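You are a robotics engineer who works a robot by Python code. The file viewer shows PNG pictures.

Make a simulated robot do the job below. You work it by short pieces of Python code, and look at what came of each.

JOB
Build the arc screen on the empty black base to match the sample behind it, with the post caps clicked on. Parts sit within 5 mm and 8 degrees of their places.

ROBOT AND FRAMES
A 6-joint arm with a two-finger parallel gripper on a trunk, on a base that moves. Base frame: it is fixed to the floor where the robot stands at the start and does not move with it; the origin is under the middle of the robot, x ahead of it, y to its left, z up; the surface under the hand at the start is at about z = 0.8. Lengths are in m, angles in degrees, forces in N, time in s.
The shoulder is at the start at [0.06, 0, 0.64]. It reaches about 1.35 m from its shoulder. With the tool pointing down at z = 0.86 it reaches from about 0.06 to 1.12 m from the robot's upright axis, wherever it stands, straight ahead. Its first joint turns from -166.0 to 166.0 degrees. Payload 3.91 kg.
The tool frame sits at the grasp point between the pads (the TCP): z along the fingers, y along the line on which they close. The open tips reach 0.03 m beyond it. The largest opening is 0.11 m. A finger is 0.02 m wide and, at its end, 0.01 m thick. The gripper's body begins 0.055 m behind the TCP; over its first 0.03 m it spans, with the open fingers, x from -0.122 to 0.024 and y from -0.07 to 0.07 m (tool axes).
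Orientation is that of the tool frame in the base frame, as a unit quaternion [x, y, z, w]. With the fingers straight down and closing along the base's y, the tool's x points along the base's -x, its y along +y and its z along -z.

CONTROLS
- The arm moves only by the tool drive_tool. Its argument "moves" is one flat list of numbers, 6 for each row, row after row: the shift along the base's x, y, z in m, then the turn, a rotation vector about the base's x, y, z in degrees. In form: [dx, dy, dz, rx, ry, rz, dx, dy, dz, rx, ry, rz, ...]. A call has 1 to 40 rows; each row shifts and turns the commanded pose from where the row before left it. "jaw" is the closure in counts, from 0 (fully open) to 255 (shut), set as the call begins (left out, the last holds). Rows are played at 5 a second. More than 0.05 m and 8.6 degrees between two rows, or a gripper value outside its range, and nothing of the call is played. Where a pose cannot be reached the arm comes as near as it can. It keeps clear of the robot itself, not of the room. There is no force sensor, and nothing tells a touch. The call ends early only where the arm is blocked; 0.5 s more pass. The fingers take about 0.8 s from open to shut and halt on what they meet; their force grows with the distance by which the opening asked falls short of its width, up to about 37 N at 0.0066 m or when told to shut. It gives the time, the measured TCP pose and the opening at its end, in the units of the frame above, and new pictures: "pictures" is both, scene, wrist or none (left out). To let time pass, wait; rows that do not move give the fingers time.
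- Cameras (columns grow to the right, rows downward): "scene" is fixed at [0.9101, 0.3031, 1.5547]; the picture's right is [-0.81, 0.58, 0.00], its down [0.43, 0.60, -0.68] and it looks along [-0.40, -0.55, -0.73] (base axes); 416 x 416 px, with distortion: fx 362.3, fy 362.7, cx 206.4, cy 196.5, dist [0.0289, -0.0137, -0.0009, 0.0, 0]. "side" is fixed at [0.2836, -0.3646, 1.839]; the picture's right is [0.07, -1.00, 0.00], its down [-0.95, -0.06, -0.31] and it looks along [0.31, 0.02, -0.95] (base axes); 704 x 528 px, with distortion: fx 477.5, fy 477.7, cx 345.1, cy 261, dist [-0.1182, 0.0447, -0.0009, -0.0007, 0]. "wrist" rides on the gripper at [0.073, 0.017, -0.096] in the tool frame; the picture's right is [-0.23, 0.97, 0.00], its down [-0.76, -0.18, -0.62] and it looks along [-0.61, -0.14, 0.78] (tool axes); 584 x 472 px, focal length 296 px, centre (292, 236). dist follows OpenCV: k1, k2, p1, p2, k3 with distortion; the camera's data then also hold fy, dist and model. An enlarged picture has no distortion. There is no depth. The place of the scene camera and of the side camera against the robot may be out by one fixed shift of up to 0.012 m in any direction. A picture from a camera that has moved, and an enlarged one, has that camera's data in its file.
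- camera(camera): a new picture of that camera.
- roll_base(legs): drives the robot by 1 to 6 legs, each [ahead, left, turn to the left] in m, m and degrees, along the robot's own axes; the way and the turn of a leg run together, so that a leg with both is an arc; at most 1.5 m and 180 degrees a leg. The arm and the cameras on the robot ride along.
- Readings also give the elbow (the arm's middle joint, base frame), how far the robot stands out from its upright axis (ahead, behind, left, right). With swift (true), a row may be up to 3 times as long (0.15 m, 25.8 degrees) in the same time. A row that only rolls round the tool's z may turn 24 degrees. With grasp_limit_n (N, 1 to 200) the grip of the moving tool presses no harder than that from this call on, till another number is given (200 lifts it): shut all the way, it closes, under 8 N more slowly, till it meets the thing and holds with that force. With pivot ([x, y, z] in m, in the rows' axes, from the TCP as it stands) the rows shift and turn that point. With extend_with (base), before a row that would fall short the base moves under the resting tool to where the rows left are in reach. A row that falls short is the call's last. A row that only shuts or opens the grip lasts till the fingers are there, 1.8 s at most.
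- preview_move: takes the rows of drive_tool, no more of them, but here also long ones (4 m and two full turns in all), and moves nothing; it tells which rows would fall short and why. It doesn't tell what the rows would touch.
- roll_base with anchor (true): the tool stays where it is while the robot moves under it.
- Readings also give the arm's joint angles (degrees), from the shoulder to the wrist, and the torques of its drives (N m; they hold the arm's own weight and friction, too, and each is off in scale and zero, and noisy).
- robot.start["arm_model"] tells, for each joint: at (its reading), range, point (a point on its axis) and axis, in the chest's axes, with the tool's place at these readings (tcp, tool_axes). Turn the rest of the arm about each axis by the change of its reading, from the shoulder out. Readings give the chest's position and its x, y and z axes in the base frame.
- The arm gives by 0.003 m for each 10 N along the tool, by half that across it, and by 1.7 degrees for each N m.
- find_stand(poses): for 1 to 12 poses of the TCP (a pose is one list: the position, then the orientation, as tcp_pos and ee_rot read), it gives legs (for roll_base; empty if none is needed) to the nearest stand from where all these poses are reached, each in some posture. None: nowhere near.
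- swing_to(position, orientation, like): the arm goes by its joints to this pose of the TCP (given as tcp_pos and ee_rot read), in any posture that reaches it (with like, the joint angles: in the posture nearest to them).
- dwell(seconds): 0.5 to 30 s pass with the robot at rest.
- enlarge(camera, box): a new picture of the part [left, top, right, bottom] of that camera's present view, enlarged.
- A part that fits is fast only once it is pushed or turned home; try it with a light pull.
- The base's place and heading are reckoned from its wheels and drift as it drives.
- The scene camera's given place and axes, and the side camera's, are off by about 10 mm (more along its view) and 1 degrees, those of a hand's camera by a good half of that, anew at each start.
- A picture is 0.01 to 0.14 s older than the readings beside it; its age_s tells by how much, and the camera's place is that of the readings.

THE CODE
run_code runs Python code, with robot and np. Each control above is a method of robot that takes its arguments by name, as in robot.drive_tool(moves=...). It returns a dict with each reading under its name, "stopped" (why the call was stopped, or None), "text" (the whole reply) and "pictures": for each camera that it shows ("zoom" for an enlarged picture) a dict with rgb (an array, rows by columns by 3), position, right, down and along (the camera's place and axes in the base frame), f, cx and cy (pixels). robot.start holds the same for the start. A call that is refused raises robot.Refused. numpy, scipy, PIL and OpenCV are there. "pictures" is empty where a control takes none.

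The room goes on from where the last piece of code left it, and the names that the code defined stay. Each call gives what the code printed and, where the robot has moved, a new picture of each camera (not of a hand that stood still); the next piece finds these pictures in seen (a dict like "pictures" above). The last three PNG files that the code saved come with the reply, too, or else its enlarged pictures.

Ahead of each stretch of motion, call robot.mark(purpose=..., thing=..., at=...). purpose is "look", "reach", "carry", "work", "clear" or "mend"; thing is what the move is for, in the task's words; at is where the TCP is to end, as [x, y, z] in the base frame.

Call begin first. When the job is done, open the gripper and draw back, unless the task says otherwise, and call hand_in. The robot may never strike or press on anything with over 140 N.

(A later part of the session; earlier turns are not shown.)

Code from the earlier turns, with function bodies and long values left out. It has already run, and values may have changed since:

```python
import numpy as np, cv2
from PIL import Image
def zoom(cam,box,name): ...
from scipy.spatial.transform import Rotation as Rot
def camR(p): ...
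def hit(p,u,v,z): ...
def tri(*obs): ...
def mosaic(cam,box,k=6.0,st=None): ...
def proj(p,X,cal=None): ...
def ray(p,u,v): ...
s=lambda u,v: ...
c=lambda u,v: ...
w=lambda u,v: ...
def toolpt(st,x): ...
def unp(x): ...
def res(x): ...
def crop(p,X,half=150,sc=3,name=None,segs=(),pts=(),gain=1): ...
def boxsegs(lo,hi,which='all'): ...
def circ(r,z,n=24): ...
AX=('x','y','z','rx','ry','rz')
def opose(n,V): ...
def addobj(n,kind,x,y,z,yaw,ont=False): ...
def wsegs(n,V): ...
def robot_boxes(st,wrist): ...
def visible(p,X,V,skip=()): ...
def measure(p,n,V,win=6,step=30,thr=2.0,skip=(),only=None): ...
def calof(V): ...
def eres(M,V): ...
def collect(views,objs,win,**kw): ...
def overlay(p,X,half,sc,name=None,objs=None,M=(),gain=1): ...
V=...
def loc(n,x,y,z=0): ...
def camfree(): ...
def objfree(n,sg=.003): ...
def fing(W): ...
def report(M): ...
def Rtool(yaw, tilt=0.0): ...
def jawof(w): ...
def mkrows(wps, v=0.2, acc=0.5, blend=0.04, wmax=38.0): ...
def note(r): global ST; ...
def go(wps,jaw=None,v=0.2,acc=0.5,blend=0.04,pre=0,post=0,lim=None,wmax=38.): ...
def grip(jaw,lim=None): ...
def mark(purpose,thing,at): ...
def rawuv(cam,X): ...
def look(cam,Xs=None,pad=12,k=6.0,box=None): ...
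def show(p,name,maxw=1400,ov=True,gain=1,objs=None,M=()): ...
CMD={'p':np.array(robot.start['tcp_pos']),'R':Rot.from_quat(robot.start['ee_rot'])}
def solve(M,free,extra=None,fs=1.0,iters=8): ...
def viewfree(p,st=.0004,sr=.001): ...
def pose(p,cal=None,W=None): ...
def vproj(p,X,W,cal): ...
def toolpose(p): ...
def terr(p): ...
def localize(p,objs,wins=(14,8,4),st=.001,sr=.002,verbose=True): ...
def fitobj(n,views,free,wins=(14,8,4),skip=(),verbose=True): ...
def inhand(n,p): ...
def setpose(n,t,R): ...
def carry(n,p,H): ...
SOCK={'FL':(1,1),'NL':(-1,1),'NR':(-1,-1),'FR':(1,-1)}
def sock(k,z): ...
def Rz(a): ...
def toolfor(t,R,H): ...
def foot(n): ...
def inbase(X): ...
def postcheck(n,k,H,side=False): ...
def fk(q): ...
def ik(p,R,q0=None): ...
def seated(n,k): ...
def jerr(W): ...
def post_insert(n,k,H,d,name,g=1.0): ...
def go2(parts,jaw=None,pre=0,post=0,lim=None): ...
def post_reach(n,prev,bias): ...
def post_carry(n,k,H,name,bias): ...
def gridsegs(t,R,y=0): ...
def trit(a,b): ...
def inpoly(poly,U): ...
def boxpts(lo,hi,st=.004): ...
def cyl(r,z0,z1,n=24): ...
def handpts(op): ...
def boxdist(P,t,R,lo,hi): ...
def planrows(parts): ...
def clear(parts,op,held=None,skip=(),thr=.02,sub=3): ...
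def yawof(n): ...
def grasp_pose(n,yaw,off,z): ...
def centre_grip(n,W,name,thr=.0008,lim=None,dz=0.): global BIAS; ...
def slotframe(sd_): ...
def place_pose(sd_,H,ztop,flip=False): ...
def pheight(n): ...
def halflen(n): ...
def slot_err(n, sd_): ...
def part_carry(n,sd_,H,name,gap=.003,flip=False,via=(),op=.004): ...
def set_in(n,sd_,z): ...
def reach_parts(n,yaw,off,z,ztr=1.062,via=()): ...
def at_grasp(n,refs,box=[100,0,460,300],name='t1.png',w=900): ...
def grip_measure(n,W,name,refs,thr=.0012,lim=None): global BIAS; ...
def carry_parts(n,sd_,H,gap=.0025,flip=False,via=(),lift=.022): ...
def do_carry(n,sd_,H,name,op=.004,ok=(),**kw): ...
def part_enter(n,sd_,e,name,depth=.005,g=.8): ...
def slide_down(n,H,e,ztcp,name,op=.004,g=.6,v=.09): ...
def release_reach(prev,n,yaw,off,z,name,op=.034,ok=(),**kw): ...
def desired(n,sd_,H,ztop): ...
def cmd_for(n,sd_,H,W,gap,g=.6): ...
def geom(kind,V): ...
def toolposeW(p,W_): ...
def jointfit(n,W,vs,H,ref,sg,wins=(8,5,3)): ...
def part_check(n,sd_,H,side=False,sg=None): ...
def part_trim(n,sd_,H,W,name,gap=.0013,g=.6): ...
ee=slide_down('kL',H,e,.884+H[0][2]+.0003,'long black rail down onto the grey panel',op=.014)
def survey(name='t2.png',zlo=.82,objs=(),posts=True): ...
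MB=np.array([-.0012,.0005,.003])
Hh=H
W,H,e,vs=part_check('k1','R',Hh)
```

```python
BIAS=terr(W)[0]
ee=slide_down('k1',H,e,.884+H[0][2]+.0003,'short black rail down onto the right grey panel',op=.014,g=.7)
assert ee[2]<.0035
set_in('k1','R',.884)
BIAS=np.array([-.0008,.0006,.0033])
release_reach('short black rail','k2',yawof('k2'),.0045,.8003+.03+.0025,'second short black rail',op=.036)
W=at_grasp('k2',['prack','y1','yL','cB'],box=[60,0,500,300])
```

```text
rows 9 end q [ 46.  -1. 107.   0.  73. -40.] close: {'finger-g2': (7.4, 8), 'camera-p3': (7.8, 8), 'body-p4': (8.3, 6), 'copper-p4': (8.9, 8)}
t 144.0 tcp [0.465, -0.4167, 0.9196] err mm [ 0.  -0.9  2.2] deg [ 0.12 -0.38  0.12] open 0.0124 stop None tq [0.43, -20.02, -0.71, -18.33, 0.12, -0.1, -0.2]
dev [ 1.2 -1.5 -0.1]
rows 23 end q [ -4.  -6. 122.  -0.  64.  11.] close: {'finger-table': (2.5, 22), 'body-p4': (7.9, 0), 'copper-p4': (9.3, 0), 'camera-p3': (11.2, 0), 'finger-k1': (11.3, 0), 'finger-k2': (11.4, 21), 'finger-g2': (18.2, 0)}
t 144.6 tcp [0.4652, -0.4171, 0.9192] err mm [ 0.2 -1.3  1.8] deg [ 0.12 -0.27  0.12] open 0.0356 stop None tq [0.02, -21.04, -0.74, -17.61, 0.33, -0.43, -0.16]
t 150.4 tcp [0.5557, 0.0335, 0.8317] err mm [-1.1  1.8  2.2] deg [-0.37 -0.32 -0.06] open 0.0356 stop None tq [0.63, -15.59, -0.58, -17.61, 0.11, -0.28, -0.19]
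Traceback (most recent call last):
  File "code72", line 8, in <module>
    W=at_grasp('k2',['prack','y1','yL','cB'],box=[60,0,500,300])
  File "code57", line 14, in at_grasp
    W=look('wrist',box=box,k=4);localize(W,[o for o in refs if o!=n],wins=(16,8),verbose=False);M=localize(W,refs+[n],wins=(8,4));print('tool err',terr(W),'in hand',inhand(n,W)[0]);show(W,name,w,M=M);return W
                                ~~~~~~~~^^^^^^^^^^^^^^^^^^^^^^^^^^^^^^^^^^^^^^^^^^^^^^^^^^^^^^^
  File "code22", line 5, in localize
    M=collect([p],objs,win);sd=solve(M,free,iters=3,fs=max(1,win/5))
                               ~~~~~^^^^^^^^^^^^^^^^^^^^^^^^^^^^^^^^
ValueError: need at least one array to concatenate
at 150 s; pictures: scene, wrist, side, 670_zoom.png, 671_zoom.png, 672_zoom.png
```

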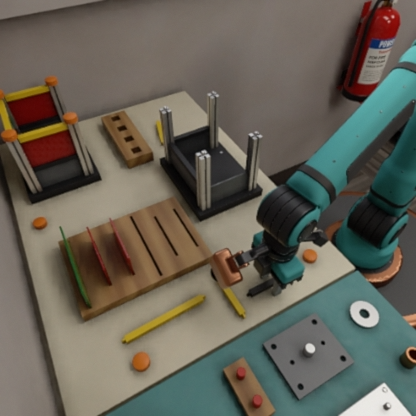

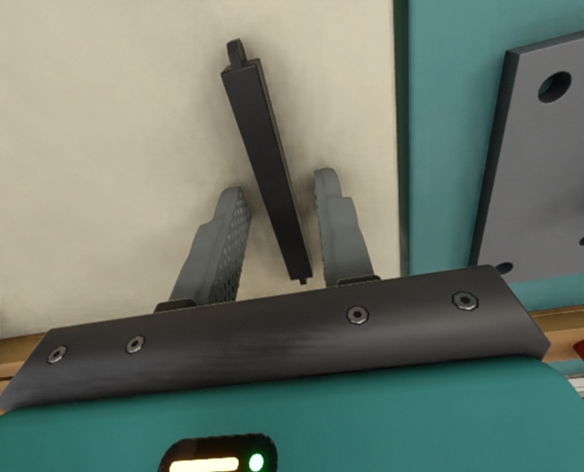

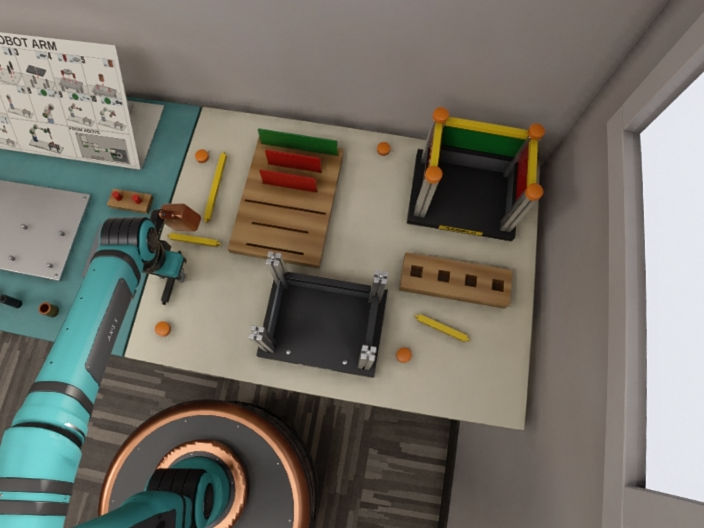

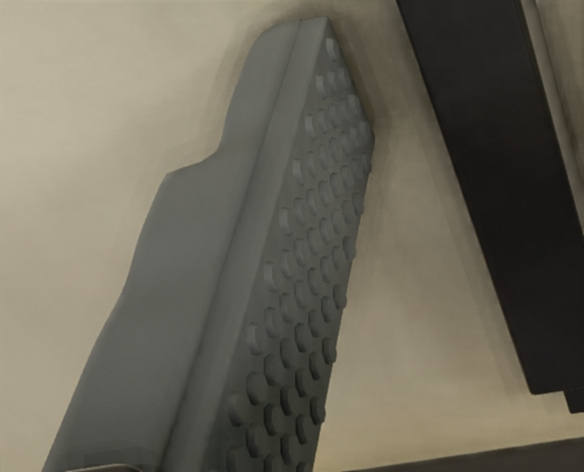

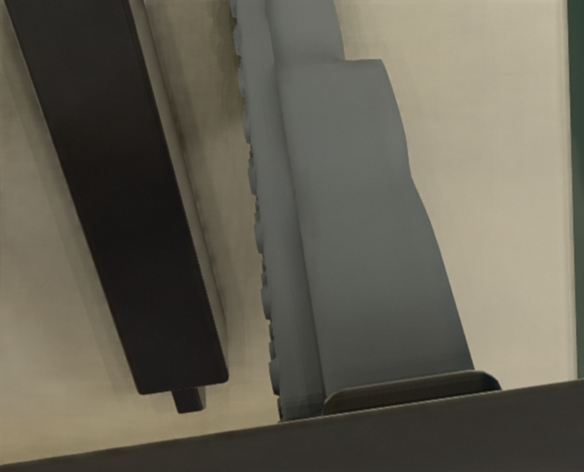

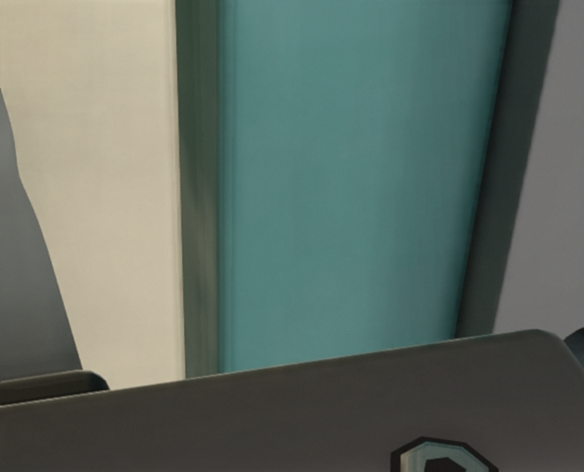

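```python
def at_grasp(n,refs,box=[100,0,460,300],name='t1.png',w=800):
    W=look('wrist',box=box,k=4);rf=[o for o in refs if o!=n]
    if sum(len(m[2]) for m in collect([W],rf,16))>12: localize(W,rf,wins=(16,8),verbose=False);M=localize(W,rf+[n],wins=(8,4))
    else: M=localize(W,rf+[n],wins=(20,10,5))
    print('tool err',terr(W),'in hand',inhand(n,W)[0]);show(W,name,w,M=M,gain=1.3);return W
W=at_grasp('k2',['prack'],box=[170,0,360,300],name='t2.png')
h=inhand('k2',W)[0];assert .0305<h[2]<.036 and abs(h[1])<.003
H=centre_grip('k2',W,'second short black rail',thr=.003);H[0][2]+=.0007;print(H[0],(Rtool(0)*H[1]).as_rotvec(degrees=True))
MB=np.array([-.0008,.0004,.0025]);BIAS=MB.copy()
do_carry('k2','L',H,'second short black rail to the left posts',op=.014,lift=.03)
W,H,e,vs=part_check('k2','L',H)
```

```text
w43 n 46 med 0.39 d [ 0.08 -0.02  0.01  0.26 -0.68 -2.94] sd [0.1  0.11 0.04 0.07 0.08 0.33]
tool err (array([-0.0007, -0.0002, -0.0011]), array([-0.3386, -0.3103, -0.1223])) in hand [0.0049 0.0009 0.0281]
Traceback (most recent call last):
  File "code73", line 8, in <module>
    h=inhand('k2',W)[0];assert .0305<h[2]<.036 and abs(h[1])<.003
                               ^^^^^^^^^^^^^^^^^^^^^^^^^^^^^^^^^^
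AssertionError
at 150 s; pictures: t2.png
```

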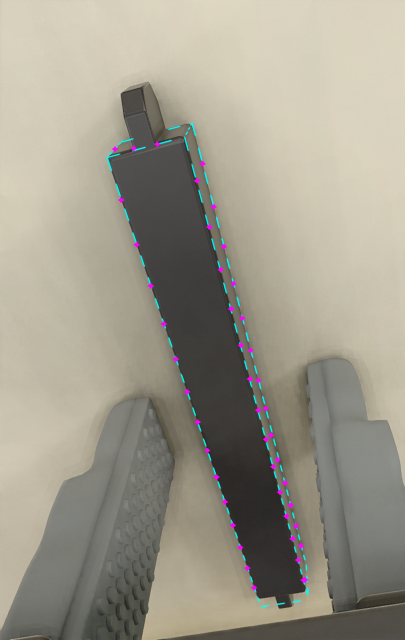

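```python
_rb0=robot_boxes
def robot_boxes(st,wrist):
    out=_rb0(st,wrist)
    if wrist:
        t,R,_,_=out[4];out[4]=(t,R,[-.024,-.075,-.12],[.0232,.075,-.0555])
    return out
for i in range(6): V[W['id']+'.%d'%i]=0.
V['rw']=.0146;M=localize(W,['k2'],wins=(16,8,5));V['rw']=.014
print(terr(W),inhand('k2',W)[0]);show(W,'t2.png',800,M=M,gain=1.3);
```

```text
w43 n 49 med 0.25 d [ 0.08  0.01  0.01 -0.24  0.19  1.  ] sd [0.1  0.11 0.04 0.07 0.07 0.26]
(array([-0.0012,  0.0007,  0.0028]), array([-0.3407, -0.2762, -0.1222])) [0.0043 0.0001 0.032 ]
at 150 s; pictures: t2.png
```

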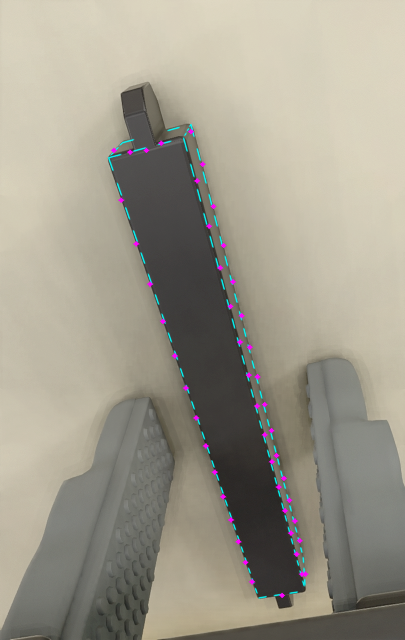

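```python
V['rw']=.0146
H=centre_grip('k2',W,'second short black rail',thr=.003);print(H[0],(Rtool(0)*H[1]).as_rotvec(degrees=True))
MB=np.array([-.0009,.0004,.0025]);BIAS=MB.copy()
do_carry('k2','L',H,'second short black rail to the left posts',op=.014,lift=.03)
W,H,e,vs=part_check('k2','L',H)
```

```text
t 151.1 tcp [0.556, 0.0335, 0.8316] err mm [-0.8  1.8  2.1] deg [-0.37 -0.32 -0.06] open 0.0124 stop None tq [-0.6, -15.48, -0.61, -18.27, 0.06, -0.37, -0.11]
[0.0043 0.     0.032 ] [0.    0.319 0.   ]
rows 19 end q [ 27. -12. 106.   0.  85. -21.] close: {'held-table': (2.4, 0), 'held-p1': (2.8, 17), 'held-p2': (2.9, 18), 'finger-table': (4.4, 0)}
t 156.2 tcp [0.4875, -0.217, 1.0285] err mm [0.5 0.2 3. ] deg [-0.01 -0.48 -0.1 ] open 0.0124 stop None tq [0.67, -12.35, -0.27, -18.81, 0.09, -0.36, -0.1]
w44 n 129 med 0.31 d [ 0.06 -0.03 -0.08 -0.25  1.1  -0.65] sd [0.02 0.03 0.02 0.05 0.06 0.2 ]
by hand: along 0.44 across [-1.19 -1.33] up [2.06 2.61]
k2 [ 0.4825 -0.2175  0.9962] [ 0.05 -0.06 -6.39] w44:25/0.32 scene:13/0.37
along 0.57 across [-1.07 -1.21] up [2.63 2.75] tool err (array([-0.0007, -0.0009,  0.0025]), array([ 0.0383, -0.2404, -0.0704]))
H [0.0042 0.0001 0.0318] [-0.02  0.5   0.  ]
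at 156 s; pictures: scene, wrist, side, t1.png
```

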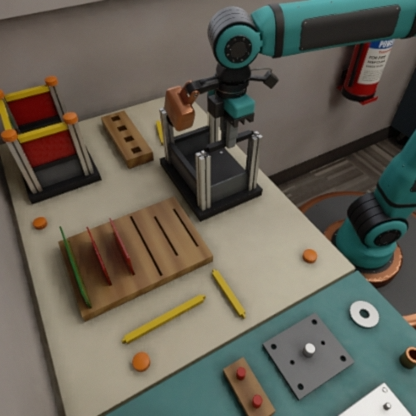

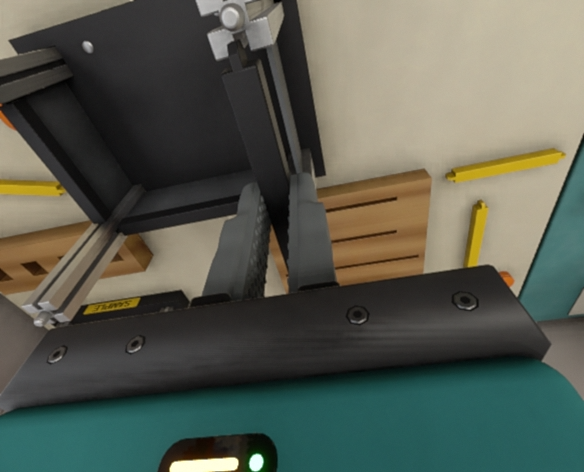

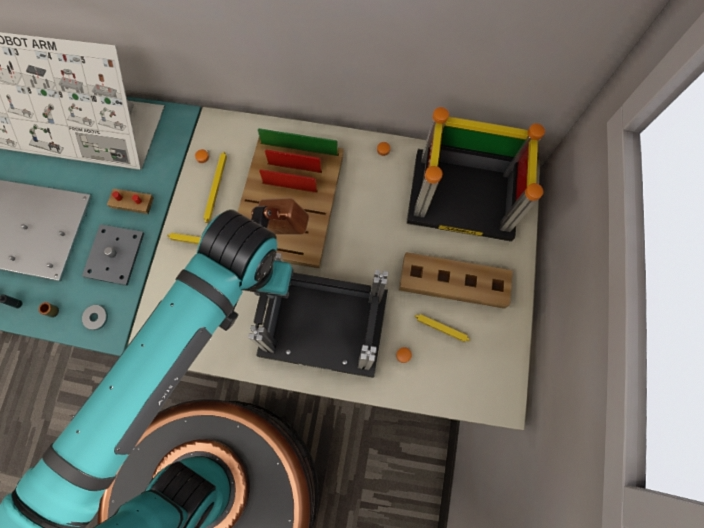

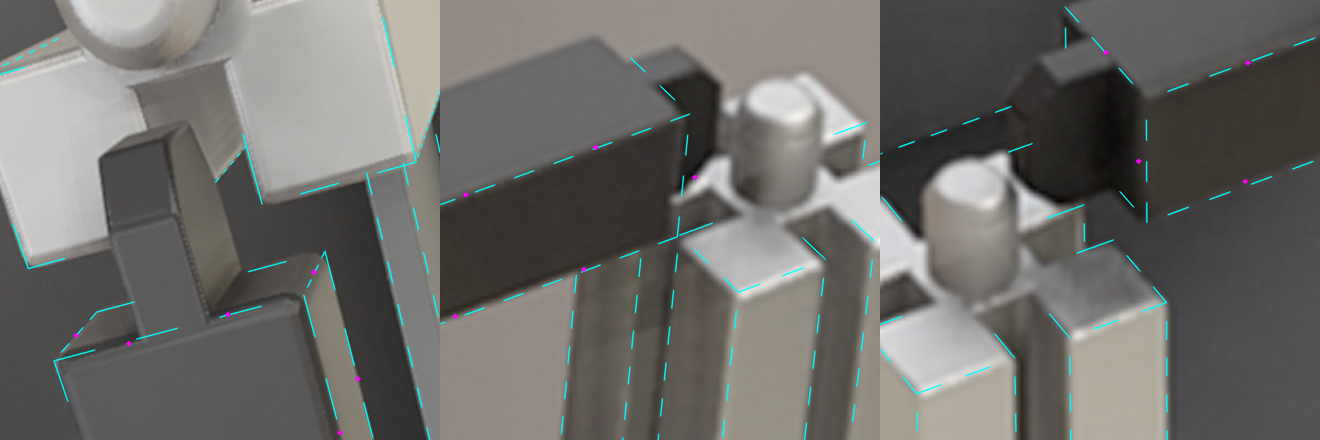

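```python
BIAS=terr(W)[0];Hh=H
part_enter('k2','L',e,'second short black rail into the left slots',depth=.006,g=.65)
W,H,e,vs=part_check('k2','L',Hh)
```

```text
t 157.7 tcp [0.4856, -0.2165, 1.0194] err mm [-1.1 -0.1  2.5] deg [-0.   -0.37 -0.1 ] open 0.0124 stop None tq [0.13, -12.21, -0.67, -18.49, 0.05, -0.27, -0.17]
w45 n 115 med 0.34 d [ 0.1   0.02 -0.09 -0.03 -0.14 -0.3 ] sd [0.02 0.03 0.02 0.05 0.06 0.22]
by hand: along -0.61 across [0.4  0.26] up [-5.82 -5.68]
k2 [ 0.4815 -0.2159  0.9879] [ 0.06 -0.05 -6.38] w45:24/0.21 scene:12/0.37
along -0.63 across [0.43 0.29] up [-5.65 -5.54] tool err (array([-0.0015, -0.0001,  0.0028]), array([ 0.0374, -0.24  , -0.0742]))
H [0.0042 0.0001 0.0317] [0.   0.5  0.01]
at 158 s; pictures: scene, wrist, side, t1.png
```

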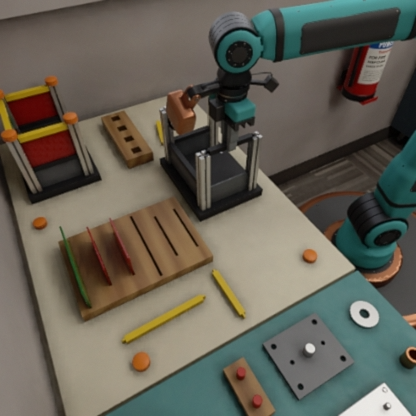

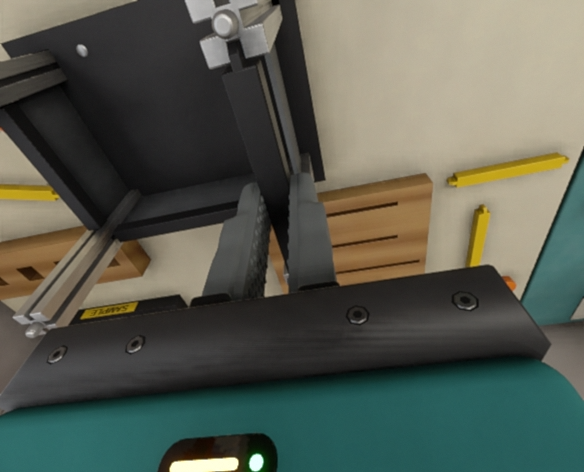

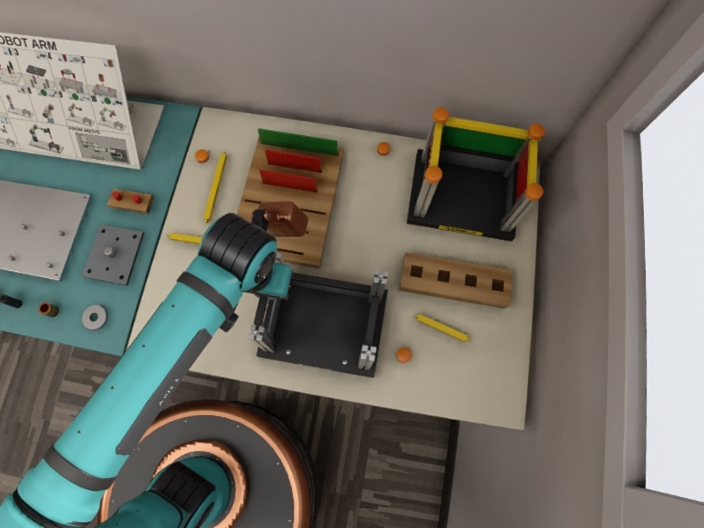

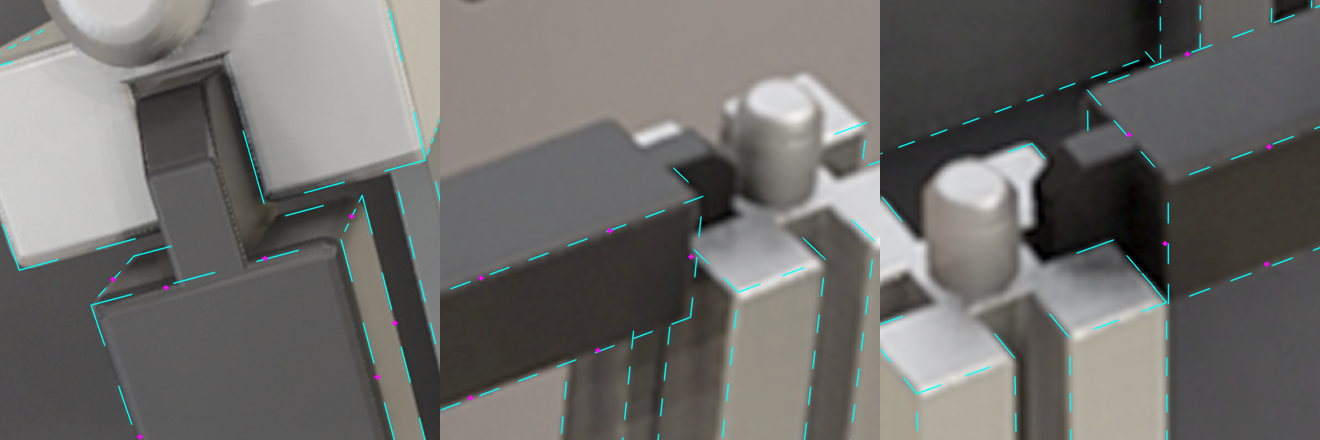

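```python
BIAS=terr(W)[0]
ee=slide_down('k2',H,e,.917,'second short black rail down onto the left grey panel',op=.014,g=.5)
assert ee[2]<.0035
set_in('k2','L',.884)
BIAS=np.array([-.0015,.0004,.0018])
release_reach('second short black rail','r1',yawof('r1'),.002,.8842+.013,'red panel',op=.034)
W=at_grasp('r1',['prack','r2','G','yL','y1'])
```

```text
rows 9 end q [ 27. -11. 117.   0.  73. -21.] close: {'camera-p2': (5.1, 8), 'finger-g1': (5.7, 8), 'copper-p1': (8.4, 8), 'body-p1': (8.8, 6)}
t 159.9 tcp [0.4853, -0.217, 0.9164] err mm [-1.7 -0.4  2.2] deg [-0.   -0.37 -0.1 ] open 0.0124 stop None tq [-0.11, -12.64, -1.01, -18.17, 0.04, -0.32, -0.12]
dev [-0.3 -0.3 -0.6]
rows 22 end q [ 16.  16.  88.  -0.  75. -99.] close: {'camera-p2': (6.4, 0), 'copper-p1': (8.3, 0), 'body-p1': (8.9, 1), 'finger-k2': (9.6, 0), 'finger-r1': (15.0, 21), 'finger-g1': (15.0, 0), 'finger-r2': (18.8, 21)}
t 160.5 tcp [0.4854, -0.2169, 0.9162] err mm [-1.6 -0.3  2. ] deg [-0.   -0.37 -0.1 ] open 0.0339 stop None tq [-0.15, -12.61, -0.88, -18.72, 0.09, -0.2, -0.15]
t 165.4 tcp [0.7828, -0.2104, 0.8982] err mm [-1.7  1.6  2.8] deg [ 0.64 -0.2   0.11] open 0.0339 stop None tq [-0.16, -35.22, -0.28, -18.04, 0.18, -0.09, -0.21]
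w46 n 67 med 0.38 d [-0.04 -0.07 -0.07  0.26  0.4   0.5 ] sd [0.05 0.06 0.03 0.04 0.06 0.09]
tool err (array([-0.0019,  0.002 ,  0.0019]), array([ 0.4459, -0.276 ,  0.082 ])) in hand [ 0.0036 -0.0006  0.013 ]
at 165 s; pictures: scene, wrist, side, t1.png
```

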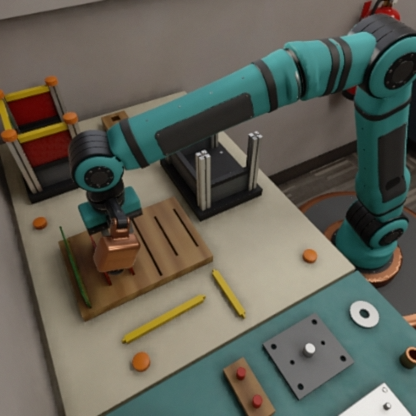

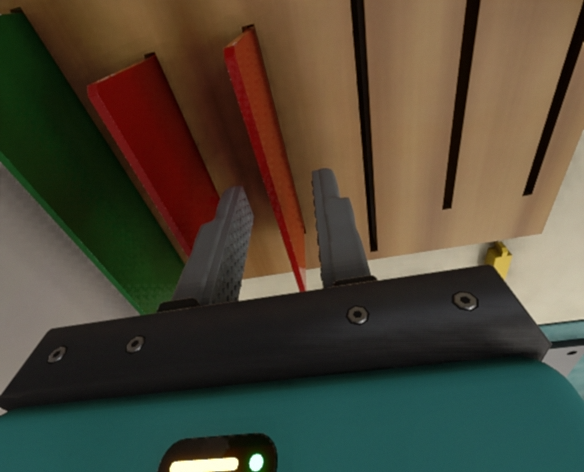

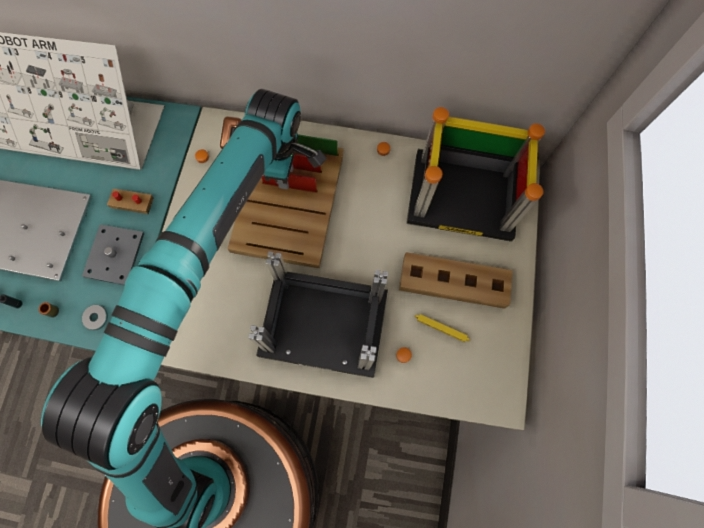

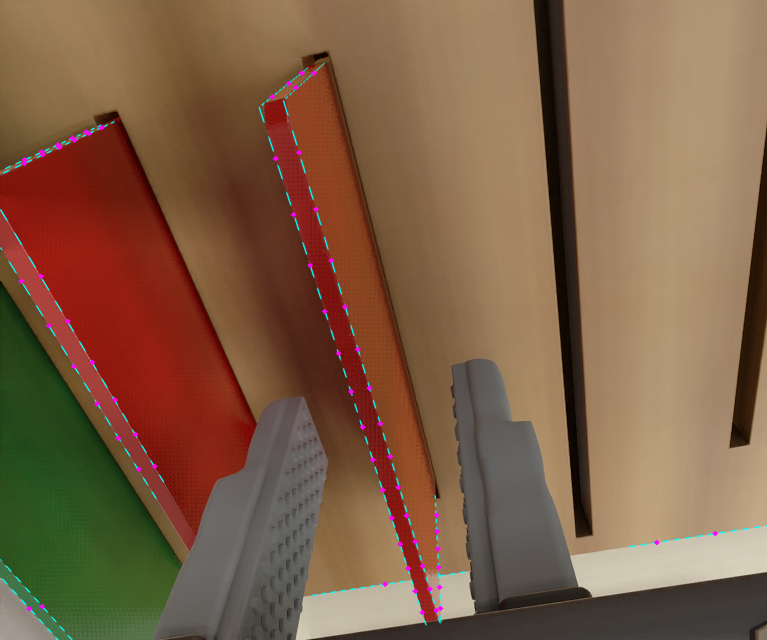

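```python
Sp=look('side',[sock(k,z) for k in SOCK for z in(.86,1.015)],pad=9)
for n in('p1','p2','p3','p4'):
    M=fitobj(n,[Sp],dict(x=.0005,y=.0005,rx=.002,ry=.002,rz=.005),wins=(6,4),verbose=False);report(M)
for n in('k1','k2','kL'): fitobj(n,[Sp],dict(x=.0005,y=.0005,z=.002,rx=.01,ry=.005,rz=.004),wins=(7,4))
show(Sp,'t2.png',800,gain=1.4)
H=centre_grip('r1',W,'red panel',thr=.0013);print(H[0],(Rtool(0)*H[1]).as_rotvec(degrees=True))
MB=np.array([-.0012,.0002,.0024]);BIAS=MB.copy()
do_carry('r1','R',H,'red panel to the right posts')
W,H,e,vs=part_check('r1','R',H)
```

```text
p1 [ 0.5514 -0.2241  0.9932] [ 0.03 -0.04 -6.81] side:31/0.33
p2 [ 0.4127 -0.2086  0.9935] [-0.05 -0.03 -6.23] side:34/0.47
p3 [ 0.3903 -0.4069  0.9933] [ 0.04 -0.02 -6.55] side:23/0.22
p4 [ 0.5289 -0.4226  0.9932] [ 0.04 -0.   -5.87] side:32/0.51
k1 [ 0.4597 -0.4152  0.8835] [-0.41  0.01 -6.23] side:28/0.82
  sd {'x': 0.38, 'y': 0.14, 'z': 1.53, 'rx': 0.47, 'ry': 0.29, 'rz': 0.15}
k2 [ 0.482  -0.2163  0.8836] [-0.48 -0.01 -6.3 ] side:31/0.34
  sd {'x': 0.39, 'y': 0.23, 'z': 1.36, 'rx': 0.45, 'ry': 0.28, 'rz': 0.14}
kL [ 0.5405 -0.3228  0.8835] [ 0.01  0.11 83.71] side:46/0.25
  sd {'x': 0.32, 'y': 0.21, 'z': 1.18, 'rx': 0.4, 'ry': 0.27, 'rz': 0.09}
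t 166.0 tcp [0.783, -0.2107, 0.8987] err mm [-1.5  1.3  3.3] deg [ 0.64 -0.2   0.11] open 0.0029 stop None tq [0.38, -34.67, -0.1, -18.52, 0.27, -0.15, -0.21]
[0.0036 0.     0.013 ] [0.     0.4757 0.    ]
rows 24 end q [ 46.  -2.  90.   0.  91. -39.] close: {'held-prack': (-12.1, 0), 'held-p4': (1.9, 22), 'held-p3': (1.9, 23), 'held-table': (6.6, 0)}
t 171.5 tcp [0.4644, -0.4147, 1.0885] err mm [0.1 0.6 1.8] deg [-0.22 -0.2   0.27] open 0.0027 stop None tq [-0.07, -19.9, -0.49, -19.01, 0.13, -0.32, -0.25]
w47 n 142 med 0.38 d [-0.02  0.02 -0.02  0.97  0.9   0.92] sd [0.04 0.06 0.02 0.12 0.15 0.34]
by hand: along 1.26 across [-0.53 -0.14] up [2.03 2.56]
r1 [ 0.4609 -0.415   1.075 ] [-0.12 -0.17 -6.27] w47:28/0.22 scene:28/0.47
along 1.53 across [-0.54 -0.11] up [1.27 1.65] tool err (array([-0.0002, -0.0001,  0.0021]), array([-0.1953, -0.1841,  0.1825]))
H [0.0035 0.0001 0.0138] [0.06 0.51 0.01]
at 172 s; pictures: scene, wrist, side, t2.png, t1.png
```

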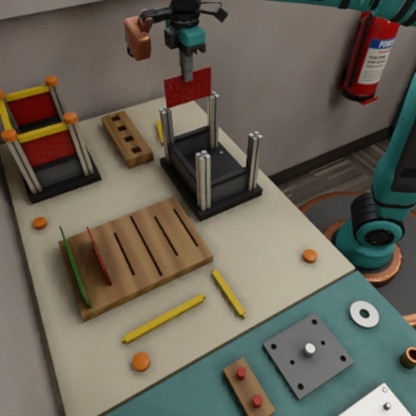

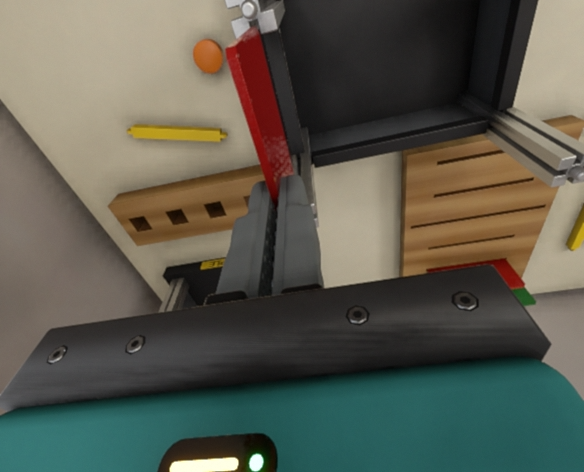

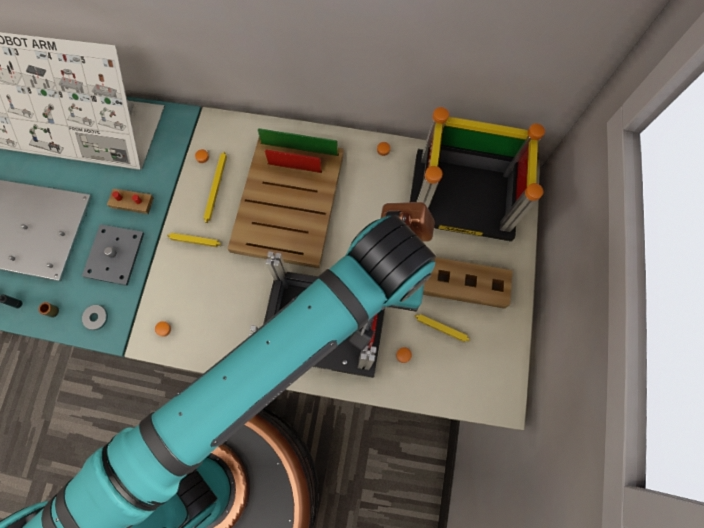

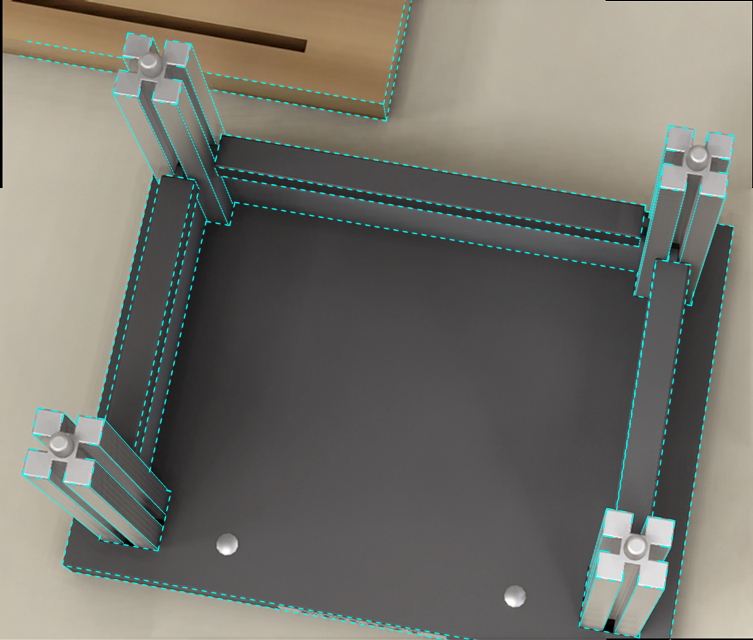

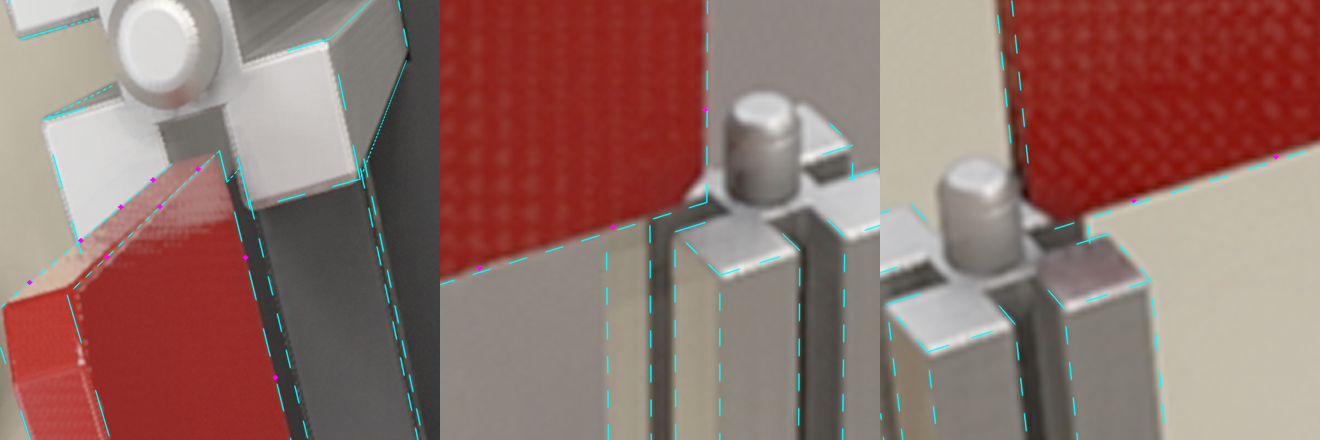

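```python
def part_enter(n,sd_,e,name,depth=.005,g=.65):
    Rm=e['Rm'];dxy=-(Rm[:,0]*e['along']+Rm[:,1]*e['across'].mean())*g;dyaw=-(e['across'][1]-e['across'][0])/e['L']
    if abs(dyaw*e['L'])<.0005: dyaw=0
    R=Rz(dyaw*.7)*CMD['R'];a=CMD['p']+dxy;b=a-[0,0,e['up'].mean()+depth]
    mark('carry',name,b+BIAS)
    return go([(a,R,.0004),(b,R)],v=.012,acc=.05,post=1)
BIAS=terr(W)[0];Hh=H
part_enter('r1','R',e,'red panel into the right slots')
W,H,e,vs=part_check('r1','R',Hh)
```

```text
t 172.9 tcp [0.4635, -0.4154, 1.0839] err mm [ 0.1 -0.4  3.7] deg [-0.22 -0.2   0.27] open 0.0027 stop None tq [-0.2, -20.11, -0.9, -18.91, 0.14, -0.33, -0.22]
w48 n 139 med 0.36 d [-0.04  0.05 -0.02  0.4  -0.54  0.79] sd [0.05 0.06 0.02 0.11 0.15 0.34]
by hand: along 0.57 across [-0.77 -0.4 ] up [-4.78 -4.36]
r1 [ 0.4601 -0.4152  1.0691] [-0.11 -0.1  -6.29] w48:27/0.24 scene:25/0.56
along 0.63 across [-0.75 -0.37] up [-4.51 -4.3 ] tool err (array([-0.0001, -0.0006,  0.0026]), array([-0.1803, -0.1524,  0.1496]))
H [0.0034 0.0001 0.0137] [0.05 0.55 0.02]
at 173 s; pictures: scene, wrist, side, t1.png
```

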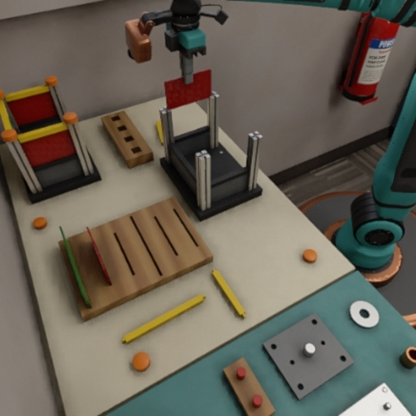

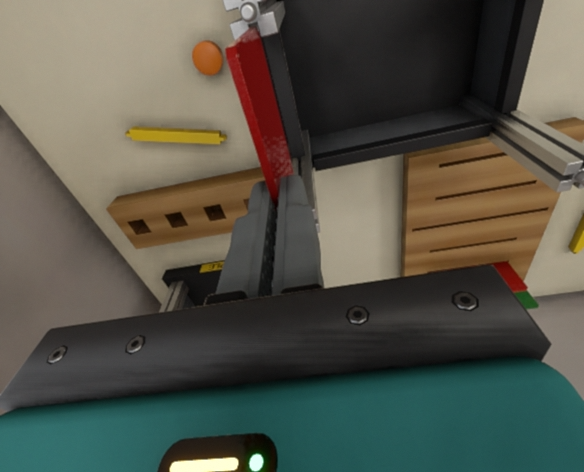

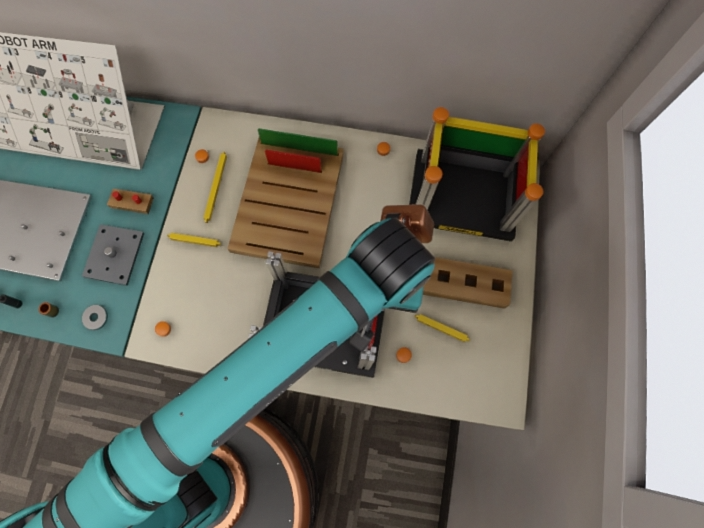

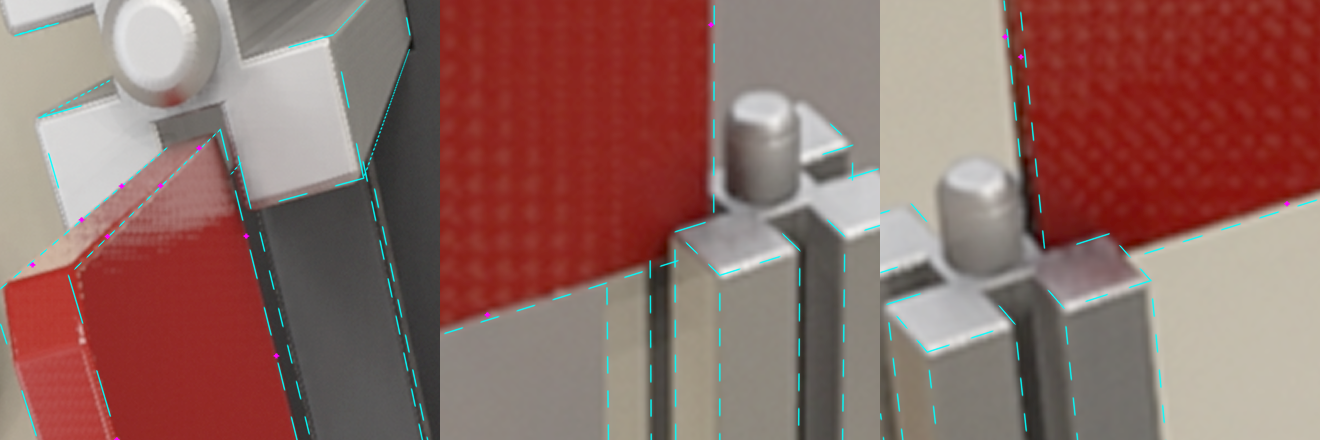

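```python
BIAS=terr(W)[0]
ee=slide_down('r1',H,e,.978+H[0][2]+.0005,'red panel down onto the right black rail',g=.7)
assert ee[2]<.0035
set_in('r1','R',.978)
BIAS=np.array([-.0015,.0012,.0018])
release_reach('red panel','r2',yawof('r2'),.002,.8842+.013,'second red panel',op=.034)
W=at_grasp('r2',['prack','G','yL','y1','cB'])
```

```text
rows 9 end q [ 46.  -2. 100.   0.  81. -40.] close: {}
t 175.0 tcp [0.4626, -0.4144, 0.9924] err mm [-0.4  0.2  2.8] deg [-0.22 -0.2   0.27] open 0.0027 stop None tq [0.1, -20.25, -0.92, -18.57, 0.1, -0.14, -0.27]
dev [-0.3  0.8  0.2]
rows 21 end q [ 16.  21.  81.  -0.  78. -99.] close: {'finger-r1': (13.5, 0), 'finger-r2': (15.0, 20), 'finger-G': (19.0, 20)}
t 175.7 tcp [0.4637, -0.4147, 0.9931] err mm [ 0.7 -0.1  3.5] deg [-0.1  -0.21  0.27] open 0.0342 stop None tq [0.45, -20.45, -0.69, -18.58, 0.27, -0.35, -0.23]
t 180.5 tcp [0.8371, -0.2201, 0.898] err mm [ 1.  -1.   2.6] deg [ 0.49  0.13 -0.04] open 0.0342 stop None tq [-0.24, -38.67, -0.5, -19.06, 0.3, -0.03, -0.2]
w49 n 47 med 0.25 d [ 0.06  0.01  0.04 -1.94  0.14 -0.52] sd [0.06 0.08 0.03 0.04 0.07 0.12]
tool err (array([ 0.0007, -0.0008,  0.0026]), array([0.417 , 0.0925, 0.0357])) in hand [0.0004 0.0023 0.0139]
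at 180 s; pictures: scene, wrist, side, t1.png
```

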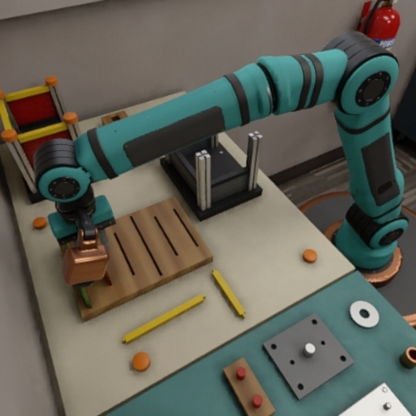

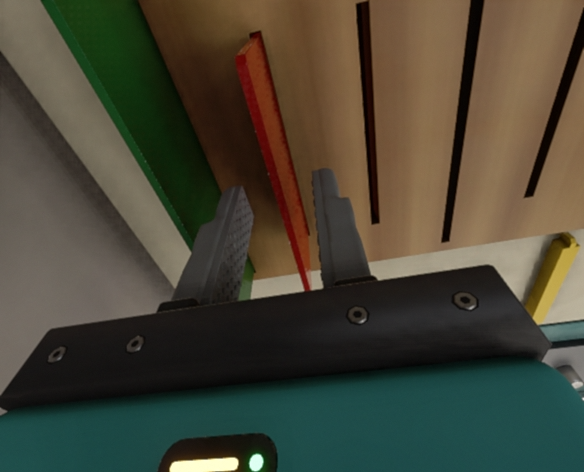

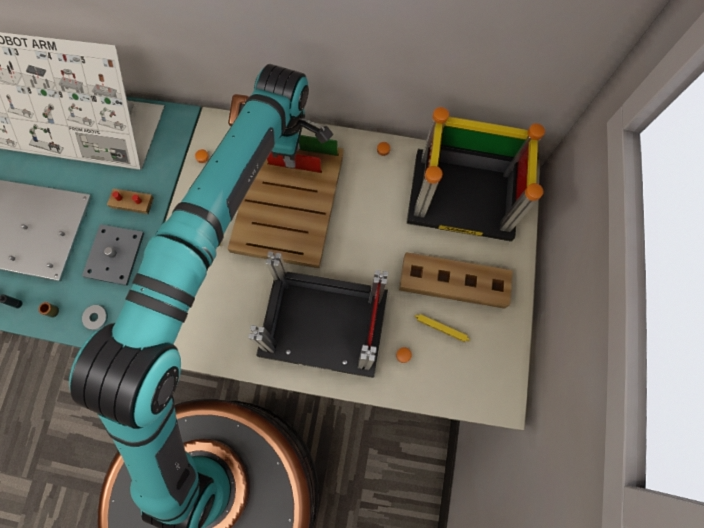

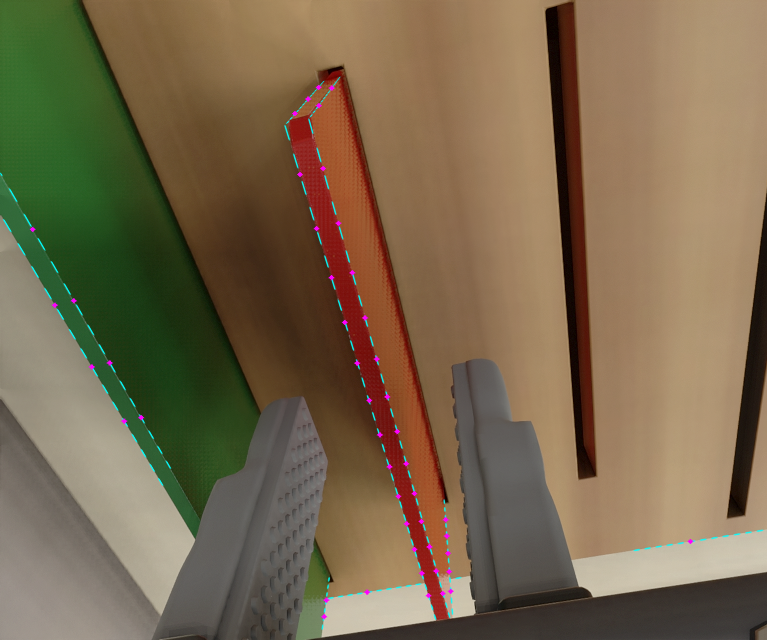

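```python
def centre_grip(n,W,name,thr=.0008,lim=None,dz=0.,g=.7):
    global BIAS
    H=inhand(n,W);t,R=toolpose(W);BIAS=t-CMD['p'];h=H[0].copy()
    if abs(h[1])>thr or dz:
        tp=CMD['p']+R.apply([0,h[1]*g,0])*[1,1,0]+[0,0,dz];mark('reach',name,tp+BIAS);go([(tp,None)],v=.03,acc=.1)
        h[2]+=dz
    h[1]=0;grip(255,lim)
    rel=(Rtool(0)*H[1]);a=rel.as_rotvec()[2];k=np.round(a/np.pi)*np.pi
    ry=(rel*Rz(k).inv()).as_rotvec()[1]
    return h,Rtool(0).inv()*Rot.from_rotvec([0,ry,0])*Rz(k)
H=centre_grip('r2',W,'second red panel',thr=.0013);H[0][2]+=.0005;print(H[0],(Rtool(0)*H[1]).as_rotvec(degrees=True))
MB=np.array([-.0006,-.0002,.0026]);BIAS=MB.copy()
do_carry('r2','L',H,'second red panel to the left posts')
W,H,e,vs=part_check('r2','L',H)
```

```text
t 181.0 tcp [0.8354, -0.2197, 0.8981] err mm [ 0.9 -0.8  2.7] deg [ 0.49  0.13 -0.04] open 0.0342 stop None tq [-0.17, -39.39, -1.22, -18.13, 0.2, -0.2, -0.16]
t 181.5 tcp [0.835, -0.2195, 0.8977] err mm [ 0.5 -0.6  2.3] deg [ 0.15 -0.17 -0.04] open 0.0028 stop None tq [0.45, -38.04, -1.29, -18.11, 0.21, -0.04, -0.22]
[0.0004 0.     0.0144] [0.     0.4033 0.    ]
rows 24 end q [ 27. -12.  99.   0.  92. -21.] close: {'held-prack': (-12.1, 0), 'held-p1': (2.0, 22), 'held-p2': (2.0, 23), 'held-table': (5.5, 0)}
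t 187.0 tcp [0.4826, -0.2154, 1.0896] err mm [-0.3  0.8  1.8] deg [-0.34 -0.27 -0.06] open 0.0029 stop None tq [0.84, -11.68, -0.6, -19.11, 0.14, -0.15, -0.14]
w50 n 193 med 0.34 d [ 0.06 -0.03 -0.08 -1.04  0.03  0.55] sd [0.03 0.03 0.02 0.09 0.1  0.17]
by hand: along -0.03 across [-0.17 -0.36] up [1.05 1.52]
r2 [ 0.481  -0.2162  1.0757] [-0.18 -0.36 -6.45] w50:26/0.16 scene:34/0.46
along -0.57 across [-0.13 -0.33] up [1.76 2.55] tool err (array([-0.0008, -0.0001,  0.0016]), array([-0.2707, -0.1335, -0.0907]))
H [0.0013 0.     0.0137] [0.08 0.21 0.  ]
at 187 s; pictures: scene, wrist, side, t1.png
```

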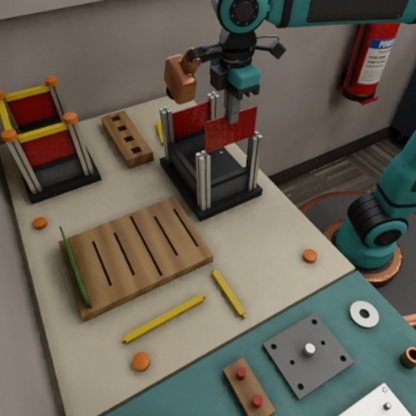

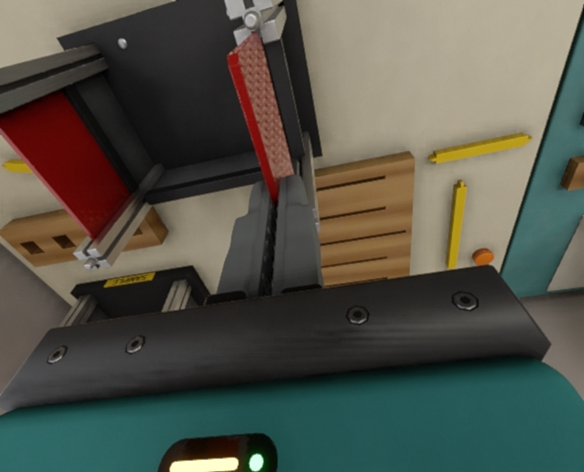

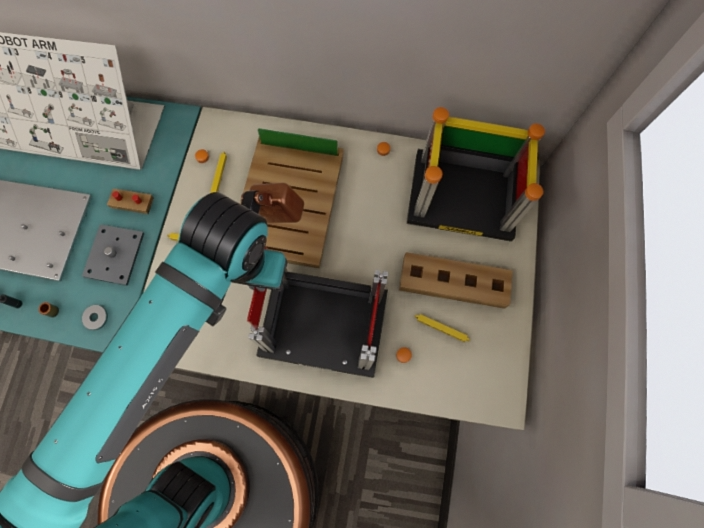

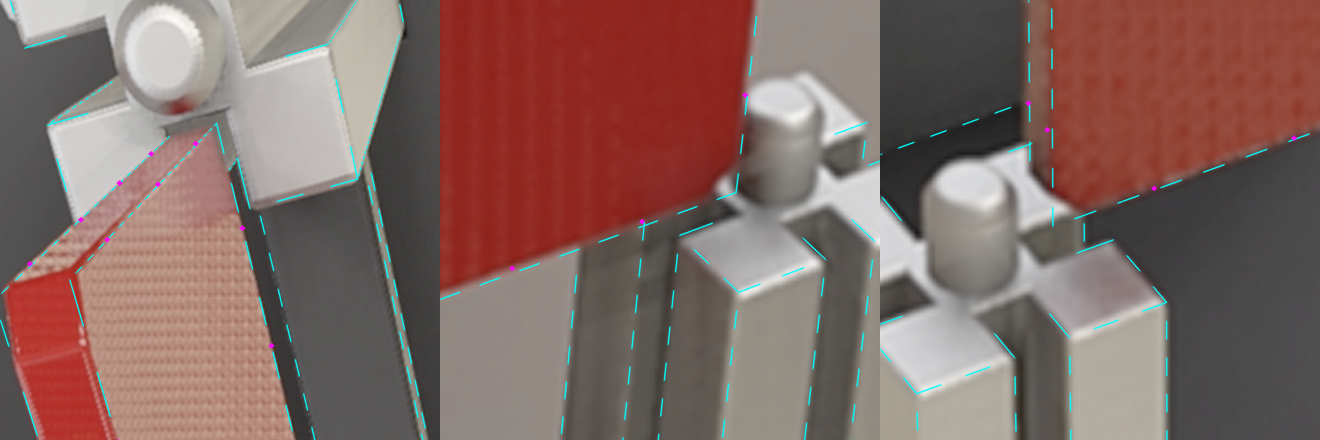

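```python
BIAS=terr(W)[0];Hh=H
part_enter('r2','L',e,'second red panel into the left slots')
W,H,e,vs=part_check('r2','L',Hh)
```

```text
t 188.3 tcp [0.4822, -0.2156, 1.0839] err mm [-1.1  0.5  3.3] deg [-0.22 -0.27 -0.06] open 0.0029 stop None tq [0.15, -12.15, -1.04, -18.38, 0.06, -0.38, -0.17]
w51 n 185 med 0.36 d [-0.07 -0.05 -0.12  0.63 -0.46 -0.03] sd [0.03 0.03 0.02 0.08 0.09 0.17]
by hand: along -0.64 across [-0.44 -0.65] up [-4.94 -4.02]
r2 [ 0.4809 -0.2165  1.0695] [-0.18 -0.39 -6.47] w51:27/0.13 scene:30/0.63
along -0.55 across [-0.45 -0.69] up [-4.44 -3.58] tool err (array([-0.0012, -0.0006,  0.0023]), array([-0.2794, -0.1341, -0.1037]))
H [0.0013 0.0001 0.0134] [ 0.08  0.18 -0.  ]
at 188 s; pictures: scene, wrist, side, t1.png
```

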